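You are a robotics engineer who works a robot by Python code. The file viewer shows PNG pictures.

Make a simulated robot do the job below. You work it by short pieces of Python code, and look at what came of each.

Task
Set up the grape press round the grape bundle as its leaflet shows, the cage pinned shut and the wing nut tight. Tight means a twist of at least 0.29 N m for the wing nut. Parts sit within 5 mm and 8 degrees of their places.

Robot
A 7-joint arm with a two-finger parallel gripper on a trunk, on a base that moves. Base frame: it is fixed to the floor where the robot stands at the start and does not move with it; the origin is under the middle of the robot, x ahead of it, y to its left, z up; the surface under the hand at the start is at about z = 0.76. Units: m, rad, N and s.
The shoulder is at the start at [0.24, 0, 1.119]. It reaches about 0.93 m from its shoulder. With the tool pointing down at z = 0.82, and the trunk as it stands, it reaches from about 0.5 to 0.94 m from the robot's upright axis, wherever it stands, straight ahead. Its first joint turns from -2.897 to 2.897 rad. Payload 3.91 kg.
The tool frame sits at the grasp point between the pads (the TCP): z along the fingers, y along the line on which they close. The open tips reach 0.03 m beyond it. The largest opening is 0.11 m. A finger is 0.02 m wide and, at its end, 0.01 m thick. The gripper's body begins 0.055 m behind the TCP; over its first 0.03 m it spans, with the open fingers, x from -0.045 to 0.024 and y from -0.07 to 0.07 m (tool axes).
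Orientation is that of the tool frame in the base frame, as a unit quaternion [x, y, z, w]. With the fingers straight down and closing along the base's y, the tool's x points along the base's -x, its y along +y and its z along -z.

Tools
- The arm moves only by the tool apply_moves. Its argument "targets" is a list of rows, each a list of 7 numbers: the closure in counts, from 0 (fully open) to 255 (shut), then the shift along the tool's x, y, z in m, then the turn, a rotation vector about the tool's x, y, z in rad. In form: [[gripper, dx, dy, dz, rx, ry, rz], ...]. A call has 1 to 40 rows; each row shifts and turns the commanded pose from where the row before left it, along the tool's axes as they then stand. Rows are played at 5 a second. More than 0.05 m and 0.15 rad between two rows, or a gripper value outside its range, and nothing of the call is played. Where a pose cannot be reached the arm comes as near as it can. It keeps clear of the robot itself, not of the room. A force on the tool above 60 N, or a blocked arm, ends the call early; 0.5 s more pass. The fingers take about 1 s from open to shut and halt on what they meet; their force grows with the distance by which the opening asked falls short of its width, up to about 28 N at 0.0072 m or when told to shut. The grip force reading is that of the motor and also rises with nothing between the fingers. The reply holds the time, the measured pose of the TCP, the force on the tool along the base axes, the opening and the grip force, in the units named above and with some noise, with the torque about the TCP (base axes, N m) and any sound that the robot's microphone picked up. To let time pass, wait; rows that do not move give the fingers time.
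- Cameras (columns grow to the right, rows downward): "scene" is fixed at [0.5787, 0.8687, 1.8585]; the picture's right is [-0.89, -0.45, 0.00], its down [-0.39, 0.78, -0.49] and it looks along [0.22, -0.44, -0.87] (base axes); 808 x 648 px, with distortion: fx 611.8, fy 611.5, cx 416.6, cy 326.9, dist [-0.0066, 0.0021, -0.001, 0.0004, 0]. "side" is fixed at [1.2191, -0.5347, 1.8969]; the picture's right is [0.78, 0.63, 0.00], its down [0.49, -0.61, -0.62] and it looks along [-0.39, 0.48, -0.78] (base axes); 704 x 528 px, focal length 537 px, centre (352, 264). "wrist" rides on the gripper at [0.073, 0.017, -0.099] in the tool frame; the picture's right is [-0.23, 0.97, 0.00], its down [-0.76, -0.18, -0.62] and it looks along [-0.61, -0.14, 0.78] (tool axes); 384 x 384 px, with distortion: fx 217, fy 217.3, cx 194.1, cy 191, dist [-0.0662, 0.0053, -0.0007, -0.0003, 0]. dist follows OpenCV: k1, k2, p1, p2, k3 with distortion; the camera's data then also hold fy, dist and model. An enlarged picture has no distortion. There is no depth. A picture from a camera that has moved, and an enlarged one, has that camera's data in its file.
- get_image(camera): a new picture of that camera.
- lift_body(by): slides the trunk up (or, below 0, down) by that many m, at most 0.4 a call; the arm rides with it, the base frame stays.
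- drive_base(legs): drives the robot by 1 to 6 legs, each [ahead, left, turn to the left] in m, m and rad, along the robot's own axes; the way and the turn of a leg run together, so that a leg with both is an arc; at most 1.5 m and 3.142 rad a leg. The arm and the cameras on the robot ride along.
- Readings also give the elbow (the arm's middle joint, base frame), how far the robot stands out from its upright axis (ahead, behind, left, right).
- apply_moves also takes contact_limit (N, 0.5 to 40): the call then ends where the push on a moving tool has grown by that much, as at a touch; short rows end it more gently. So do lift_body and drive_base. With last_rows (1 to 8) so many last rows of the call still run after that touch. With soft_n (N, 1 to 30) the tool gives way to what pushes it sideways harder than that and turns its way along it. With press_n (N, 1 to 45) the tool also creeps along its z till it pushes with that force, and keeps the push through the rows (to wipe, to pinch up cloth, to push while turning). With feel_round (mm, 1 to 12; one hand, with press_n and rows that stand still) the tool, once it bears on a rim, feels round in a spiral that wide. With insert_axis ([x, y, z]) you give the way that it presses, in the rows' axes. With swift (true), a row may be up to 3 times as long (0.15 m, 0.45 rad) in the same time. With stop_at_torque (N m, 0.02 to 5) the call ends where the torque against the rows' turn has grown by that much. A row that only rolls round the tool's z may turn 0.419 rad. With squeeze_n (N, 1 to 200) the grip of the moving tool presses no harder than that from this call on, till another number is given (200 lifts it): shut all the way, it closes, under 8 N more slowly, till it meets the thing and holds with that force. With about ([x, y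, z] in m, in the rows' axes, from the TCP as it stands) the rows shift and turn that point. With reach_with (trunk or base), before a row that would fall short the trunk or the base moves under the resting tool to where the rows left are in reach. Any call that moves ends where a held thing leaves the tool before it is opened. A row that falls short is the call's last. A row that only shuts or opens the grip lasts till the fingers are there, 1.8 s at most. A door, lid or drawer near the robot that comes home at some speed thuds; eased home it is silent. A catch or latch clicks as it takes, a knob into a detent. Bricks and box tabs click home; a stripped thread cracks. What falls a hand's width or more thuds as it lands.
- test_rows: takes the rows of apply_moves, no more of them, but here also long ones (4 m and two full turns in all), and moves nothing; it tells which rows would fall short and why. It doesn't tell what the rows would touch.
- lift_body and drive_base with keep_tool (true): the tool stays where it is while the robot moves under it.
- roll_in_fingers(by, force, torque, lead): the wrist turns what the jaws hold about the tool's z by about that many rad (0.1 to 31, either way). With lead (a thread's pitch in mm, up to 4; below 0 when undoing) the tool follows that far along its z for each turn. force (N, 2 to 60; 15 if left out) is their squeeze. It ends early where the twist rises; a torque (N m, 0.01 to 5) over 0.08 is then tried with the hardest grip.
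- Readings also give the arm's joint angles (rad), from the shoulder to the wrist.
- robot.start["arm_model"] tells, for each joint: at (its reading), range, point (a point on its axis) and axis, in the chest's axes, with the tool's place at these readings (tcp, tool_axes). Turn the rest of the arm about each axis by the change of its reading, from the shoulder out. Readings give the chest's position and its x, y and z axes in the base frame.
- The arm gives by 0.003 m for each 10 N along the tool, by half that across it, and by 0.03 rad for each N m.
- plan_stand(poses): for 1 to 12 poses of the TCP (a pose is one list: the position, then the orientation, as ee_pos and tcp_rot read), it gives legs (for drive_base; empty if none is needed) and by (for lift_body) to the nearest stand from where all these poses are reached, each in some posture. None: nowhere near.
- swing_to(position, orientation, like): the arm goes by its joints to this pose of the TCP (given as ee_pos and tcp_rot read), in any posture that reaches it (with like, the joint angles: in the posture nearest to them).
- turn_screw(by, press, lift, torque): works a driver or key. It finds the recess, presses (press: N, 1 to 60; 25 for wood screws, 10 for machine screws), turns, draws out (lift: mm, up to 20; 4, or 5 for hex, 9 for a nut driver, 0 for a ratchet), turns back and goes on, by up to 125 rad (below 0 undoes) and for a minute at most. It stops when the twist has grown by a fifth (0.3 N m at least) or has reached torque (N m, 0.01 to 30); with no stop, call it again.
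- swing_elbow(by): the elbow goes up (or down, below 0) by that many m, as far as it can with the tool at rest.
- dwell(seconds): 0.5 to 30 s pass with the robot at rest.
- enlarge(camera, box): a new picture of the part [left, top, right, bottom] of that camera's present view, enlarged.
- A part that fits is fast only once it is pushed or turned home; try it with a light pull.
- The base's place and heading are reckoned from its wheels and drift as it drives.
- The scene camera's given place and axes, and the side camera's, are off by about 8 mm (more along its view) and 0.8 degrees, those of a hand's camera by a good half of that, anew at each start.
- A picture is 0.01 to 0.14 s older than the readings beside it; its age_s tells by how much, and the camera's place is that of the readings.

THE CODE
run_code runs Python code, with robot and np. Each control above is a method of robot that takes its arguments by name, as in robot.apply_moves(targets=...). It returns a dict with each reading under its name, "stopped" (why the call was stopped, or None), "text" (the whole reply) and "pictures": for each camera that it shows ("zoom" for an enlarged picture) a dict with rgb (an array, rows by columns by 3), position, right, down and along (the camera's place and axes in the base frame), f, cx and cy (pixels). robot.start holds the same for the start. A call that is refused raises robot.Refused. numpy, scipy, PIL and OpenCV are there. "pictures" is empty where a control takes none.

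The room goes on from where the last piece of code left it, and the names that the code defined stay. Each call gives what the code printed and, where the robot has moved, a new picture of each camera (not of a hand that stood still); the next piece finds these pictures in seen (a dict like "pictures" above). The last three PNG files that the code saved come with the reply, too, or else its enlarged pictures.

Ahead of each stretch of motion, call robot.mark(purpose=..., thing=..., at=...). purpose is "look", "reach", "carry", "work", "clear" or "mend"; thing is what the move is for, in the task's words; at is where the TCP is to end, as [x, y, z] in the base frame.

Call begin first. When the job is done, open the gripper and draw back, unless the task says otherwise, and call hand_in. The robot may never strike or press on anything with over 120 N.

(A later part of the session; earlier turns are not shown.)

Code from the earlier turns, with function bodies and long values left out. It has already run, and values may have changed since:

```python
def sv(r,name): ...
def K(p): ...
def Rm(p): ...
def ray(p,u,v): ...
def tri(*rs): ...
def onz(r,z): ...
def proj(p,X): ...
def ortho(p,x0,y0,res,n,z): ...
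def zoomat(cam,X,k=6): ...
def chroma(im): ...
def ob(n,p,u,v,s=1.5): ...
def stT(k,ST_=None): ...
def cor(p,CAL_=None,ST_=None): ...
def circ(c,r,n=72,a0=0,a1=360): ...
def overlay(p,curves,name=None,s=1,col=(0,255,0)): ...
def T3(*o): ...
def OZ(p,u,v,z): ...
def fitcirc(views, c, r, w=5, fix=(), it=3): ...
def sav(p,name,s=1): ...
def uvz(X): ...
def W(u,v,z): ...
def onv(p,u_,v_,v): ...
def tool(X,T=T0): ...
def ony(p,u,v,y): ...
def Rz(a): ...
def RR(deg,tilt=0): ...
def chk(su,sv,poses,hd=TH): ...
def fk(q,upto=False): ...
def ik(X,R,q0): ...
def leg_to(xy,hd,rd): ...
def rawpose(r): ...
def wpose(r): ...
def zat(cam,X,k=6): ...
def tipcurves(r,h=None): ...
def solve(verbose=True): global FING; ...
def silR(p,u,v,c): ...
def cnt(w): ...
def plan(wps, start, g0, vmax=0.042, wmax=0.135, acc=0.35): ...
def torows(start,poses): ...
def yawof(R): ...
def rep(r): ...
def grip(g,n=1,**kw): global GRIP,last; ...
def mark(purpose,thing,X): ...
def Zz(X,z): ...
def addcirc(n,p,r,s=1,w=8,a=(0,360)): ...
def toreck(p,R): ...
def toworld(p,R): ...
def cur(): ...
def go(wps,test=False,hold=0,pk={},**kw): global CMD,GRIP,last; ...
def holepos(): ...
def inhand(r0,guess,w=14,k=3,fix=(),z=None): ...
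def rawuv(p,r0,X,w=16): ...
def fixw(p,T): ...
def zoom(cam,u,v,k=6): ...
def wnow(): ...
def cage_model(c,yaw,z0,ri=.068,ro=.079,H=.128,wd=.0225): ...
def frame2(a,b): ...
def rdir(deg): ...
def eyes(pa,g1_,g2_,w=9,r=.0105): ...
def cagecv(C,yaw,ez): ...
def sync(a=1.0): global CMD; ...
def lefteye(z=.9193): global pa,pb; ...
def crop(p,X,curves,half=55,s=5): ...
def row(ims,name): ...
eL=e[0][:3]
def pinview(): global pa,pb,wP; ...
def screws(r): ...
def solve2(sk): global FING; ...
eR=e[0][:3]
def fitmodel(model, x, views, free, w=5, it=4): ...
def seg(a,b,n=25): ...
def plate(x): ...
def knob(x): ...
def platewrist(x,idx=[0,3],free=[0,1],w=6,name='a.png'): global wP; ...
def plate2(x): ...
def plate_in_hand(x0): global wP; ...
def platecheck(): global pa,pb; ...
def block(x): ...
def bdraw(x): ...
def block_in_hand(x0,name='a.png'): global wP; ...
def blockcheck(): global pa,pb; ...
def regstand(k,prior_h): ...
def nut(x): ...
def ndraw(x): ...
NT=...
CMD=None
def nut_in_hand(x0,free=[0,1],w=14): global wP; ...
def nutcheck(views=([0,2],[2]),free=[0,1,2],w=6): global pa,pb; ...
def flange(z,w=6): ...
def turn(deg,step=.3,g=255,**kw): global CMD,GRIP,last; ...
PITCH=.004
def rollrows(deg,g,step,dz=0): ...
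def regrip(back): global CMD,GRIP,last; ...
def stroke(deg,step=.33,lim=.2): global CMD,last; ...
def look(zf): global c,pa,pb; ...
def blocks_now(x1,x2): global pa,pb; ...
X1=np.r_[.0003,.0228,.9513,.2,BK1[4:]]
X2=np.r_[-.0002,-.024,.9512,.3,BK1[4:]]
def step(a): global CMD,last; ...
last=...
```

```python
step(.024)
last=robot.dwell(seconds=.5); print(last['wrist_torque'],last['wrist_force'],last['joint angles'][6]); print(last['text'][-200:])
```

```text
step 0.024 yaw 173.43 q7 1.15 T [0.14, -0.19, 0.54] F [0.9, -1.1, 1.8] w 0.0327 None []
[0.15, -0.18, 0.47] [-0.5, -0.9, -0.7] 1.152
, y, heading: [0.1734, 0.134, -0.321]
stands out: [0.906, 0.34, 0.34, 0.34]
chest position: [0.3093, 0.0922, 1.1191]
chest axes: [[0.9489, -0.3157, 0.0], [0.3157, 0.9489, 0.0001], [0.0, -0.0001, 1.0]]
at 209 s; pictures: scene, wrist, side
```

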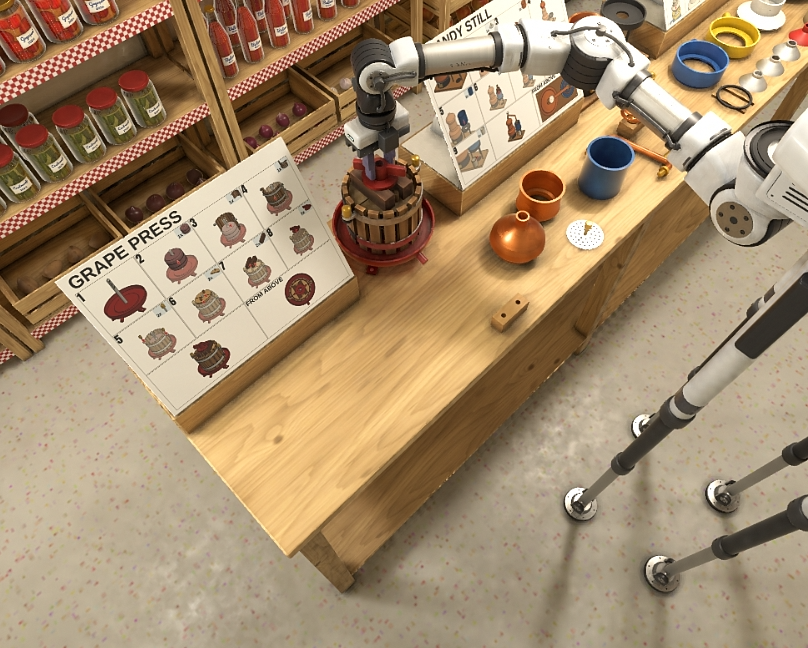

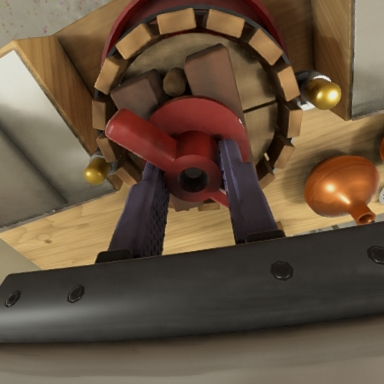

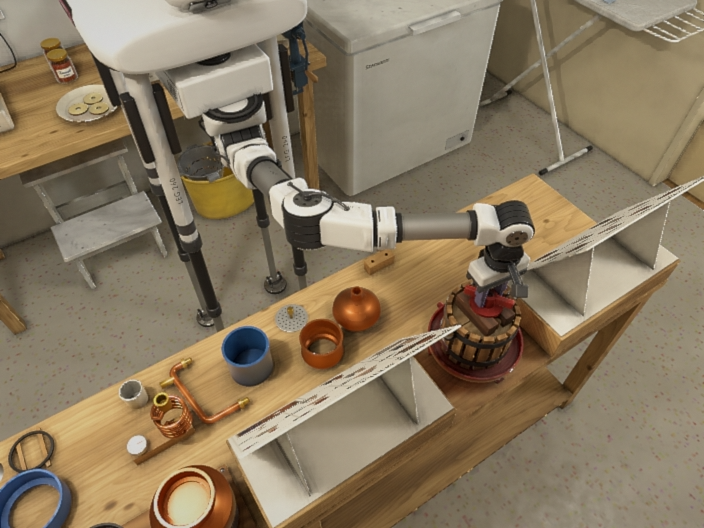

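```python
end=W(-.22,-.06,1.10)
mark('clear','wing nut',end)
grip(0)
CMD=None; sync(); p0=cur()[0]
go([dict(p=Zz(p0,1.075),r=.035),dict(p=end)])
pa=zat('scene',W(0,0,.89),4.5); pb=zat('side',W(0,0,.89),4.5); sav(pa,'c.png'); sav(pb,'d.png')
pa=zat('scene',W(0,0,.94),6); pb=zat('side',W(0,0,.94),6)
a,e1=fitmodel(block,X1,[(pa,[0,3,2]),(pb,[2])],[0,1,3],w=5); b,e2=fitmodel(block,X2,[(pa,[3]),(pb,[1,2,3,5])],[0,1,3],w=5); print(a[:4],b[:4])
x,e=fitmodel(nut,np.r_[0,0,.9878,117,NT[4:]],[(pa,[0,1]),(pb,[0,1])],[0,1,2],w=5); print('nut',x[:3],e)
cv_=cage_model(W(-.0005,-.001,0),.3,.8015)[::2]+cage_model(W(-.0017,-.002,0),180.3,.8015)[::2]+[circ(e_+[0,0,.017],.0091) for e_ in(eL,eR)]
overlay(pa,cv_,'e.png')
```

```text
t 209.9 uvz [-0.0011  0.0002  0.9945] yaw 172.49 lean(u,v) 0.29 0.60 F [ 1.  -0.3  0.2] T [0.025 0.019 0.03 ] w 0.1096 gf 0.0 stop None
  q [0.14, 1.765, -1.63, 1.183, -1.368, 1.58, 1.168] elbow [-0.22 -0.3   1.18] ['mean force: [-0.3, -0.24, 0.0]', "joints allow a turn about the tool's z of: [1.92, -4.189]"]
t 212.3 uvz [-0.2196 -0.0588  1.1001] yaw 172.49 lean(u,v) 0.29 0.60 F [0.4 0.  0. ] T [ 0.016 -0.016 -0.01 ] w 0.1096 gf 0.0 stop None
  q [0.518, 1.915, -1.278, 1.99, -1.143, 1.672, 1.674] elbow [-0.26 -0.42  1.25] ["joints allow a turn about the tool's z of: [1.396, -4.712]"]
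  err mm [0.4 1.2 0.1]
[ 0.0003  0.0231  0.9513 -0.1864] [-0.0003 -0.0239  0.9512  0.0818]
nut [0.0001 0.0004 0.9878] 0.52
at 212 s; pictures: scene, wrist, side, c.png, d.png, e.png
```

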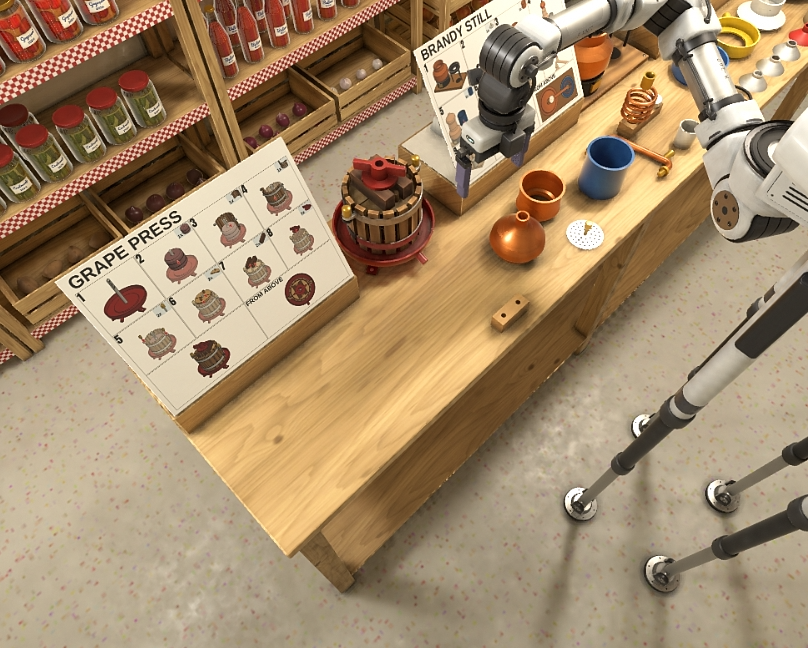

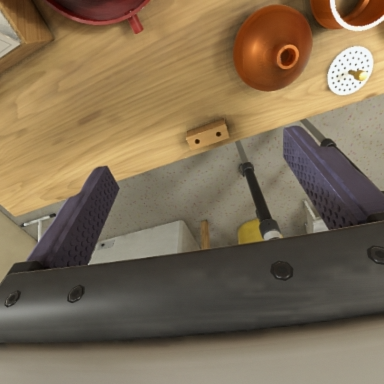

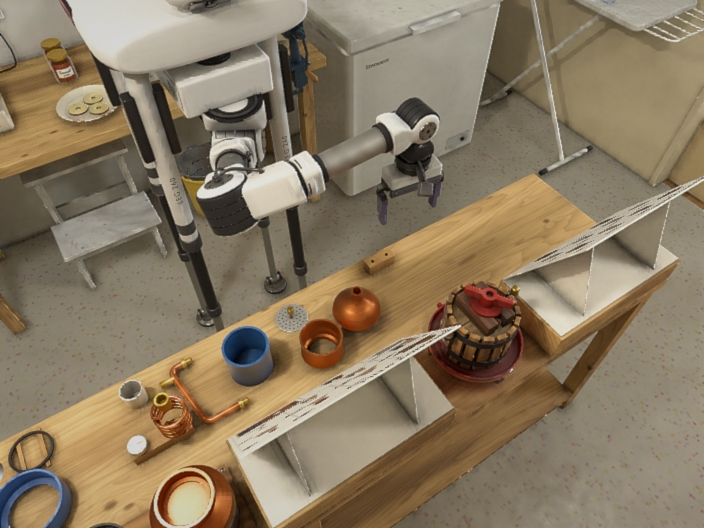

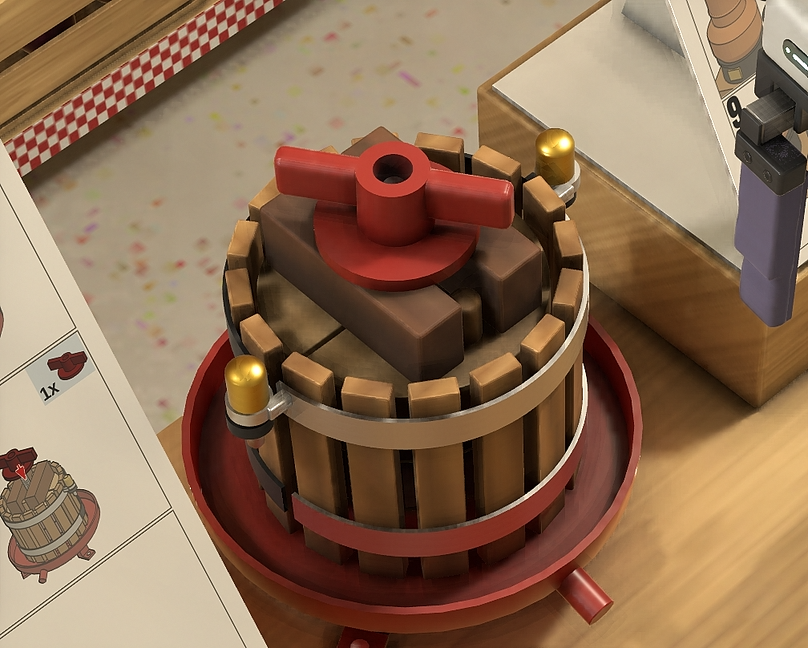

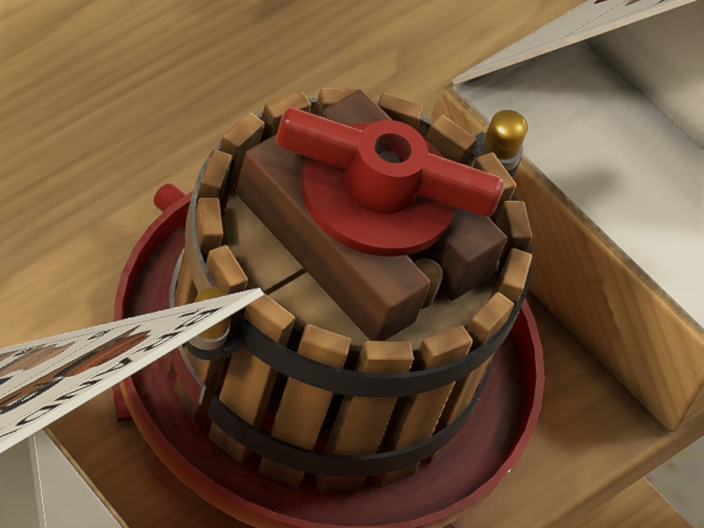

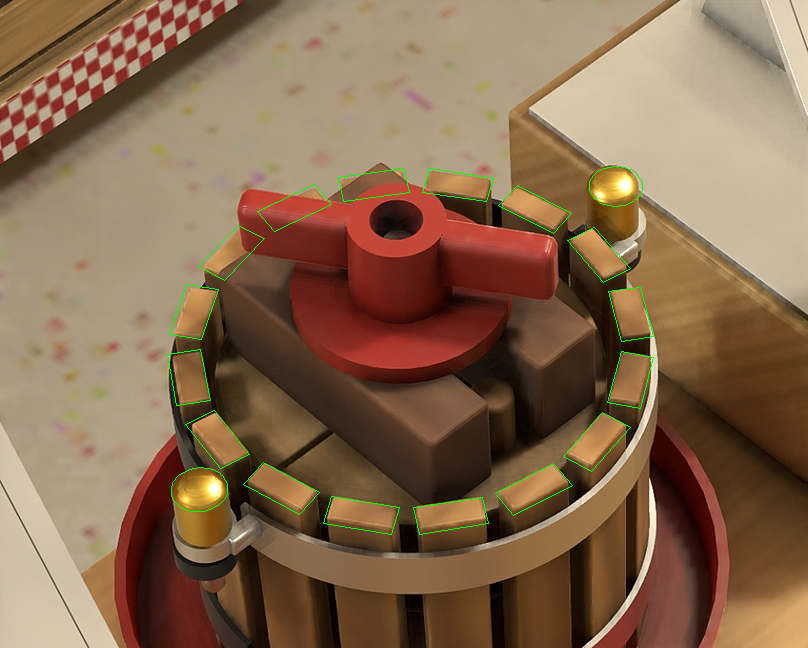

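Request:
hand_in()

```text
Handed in.
```

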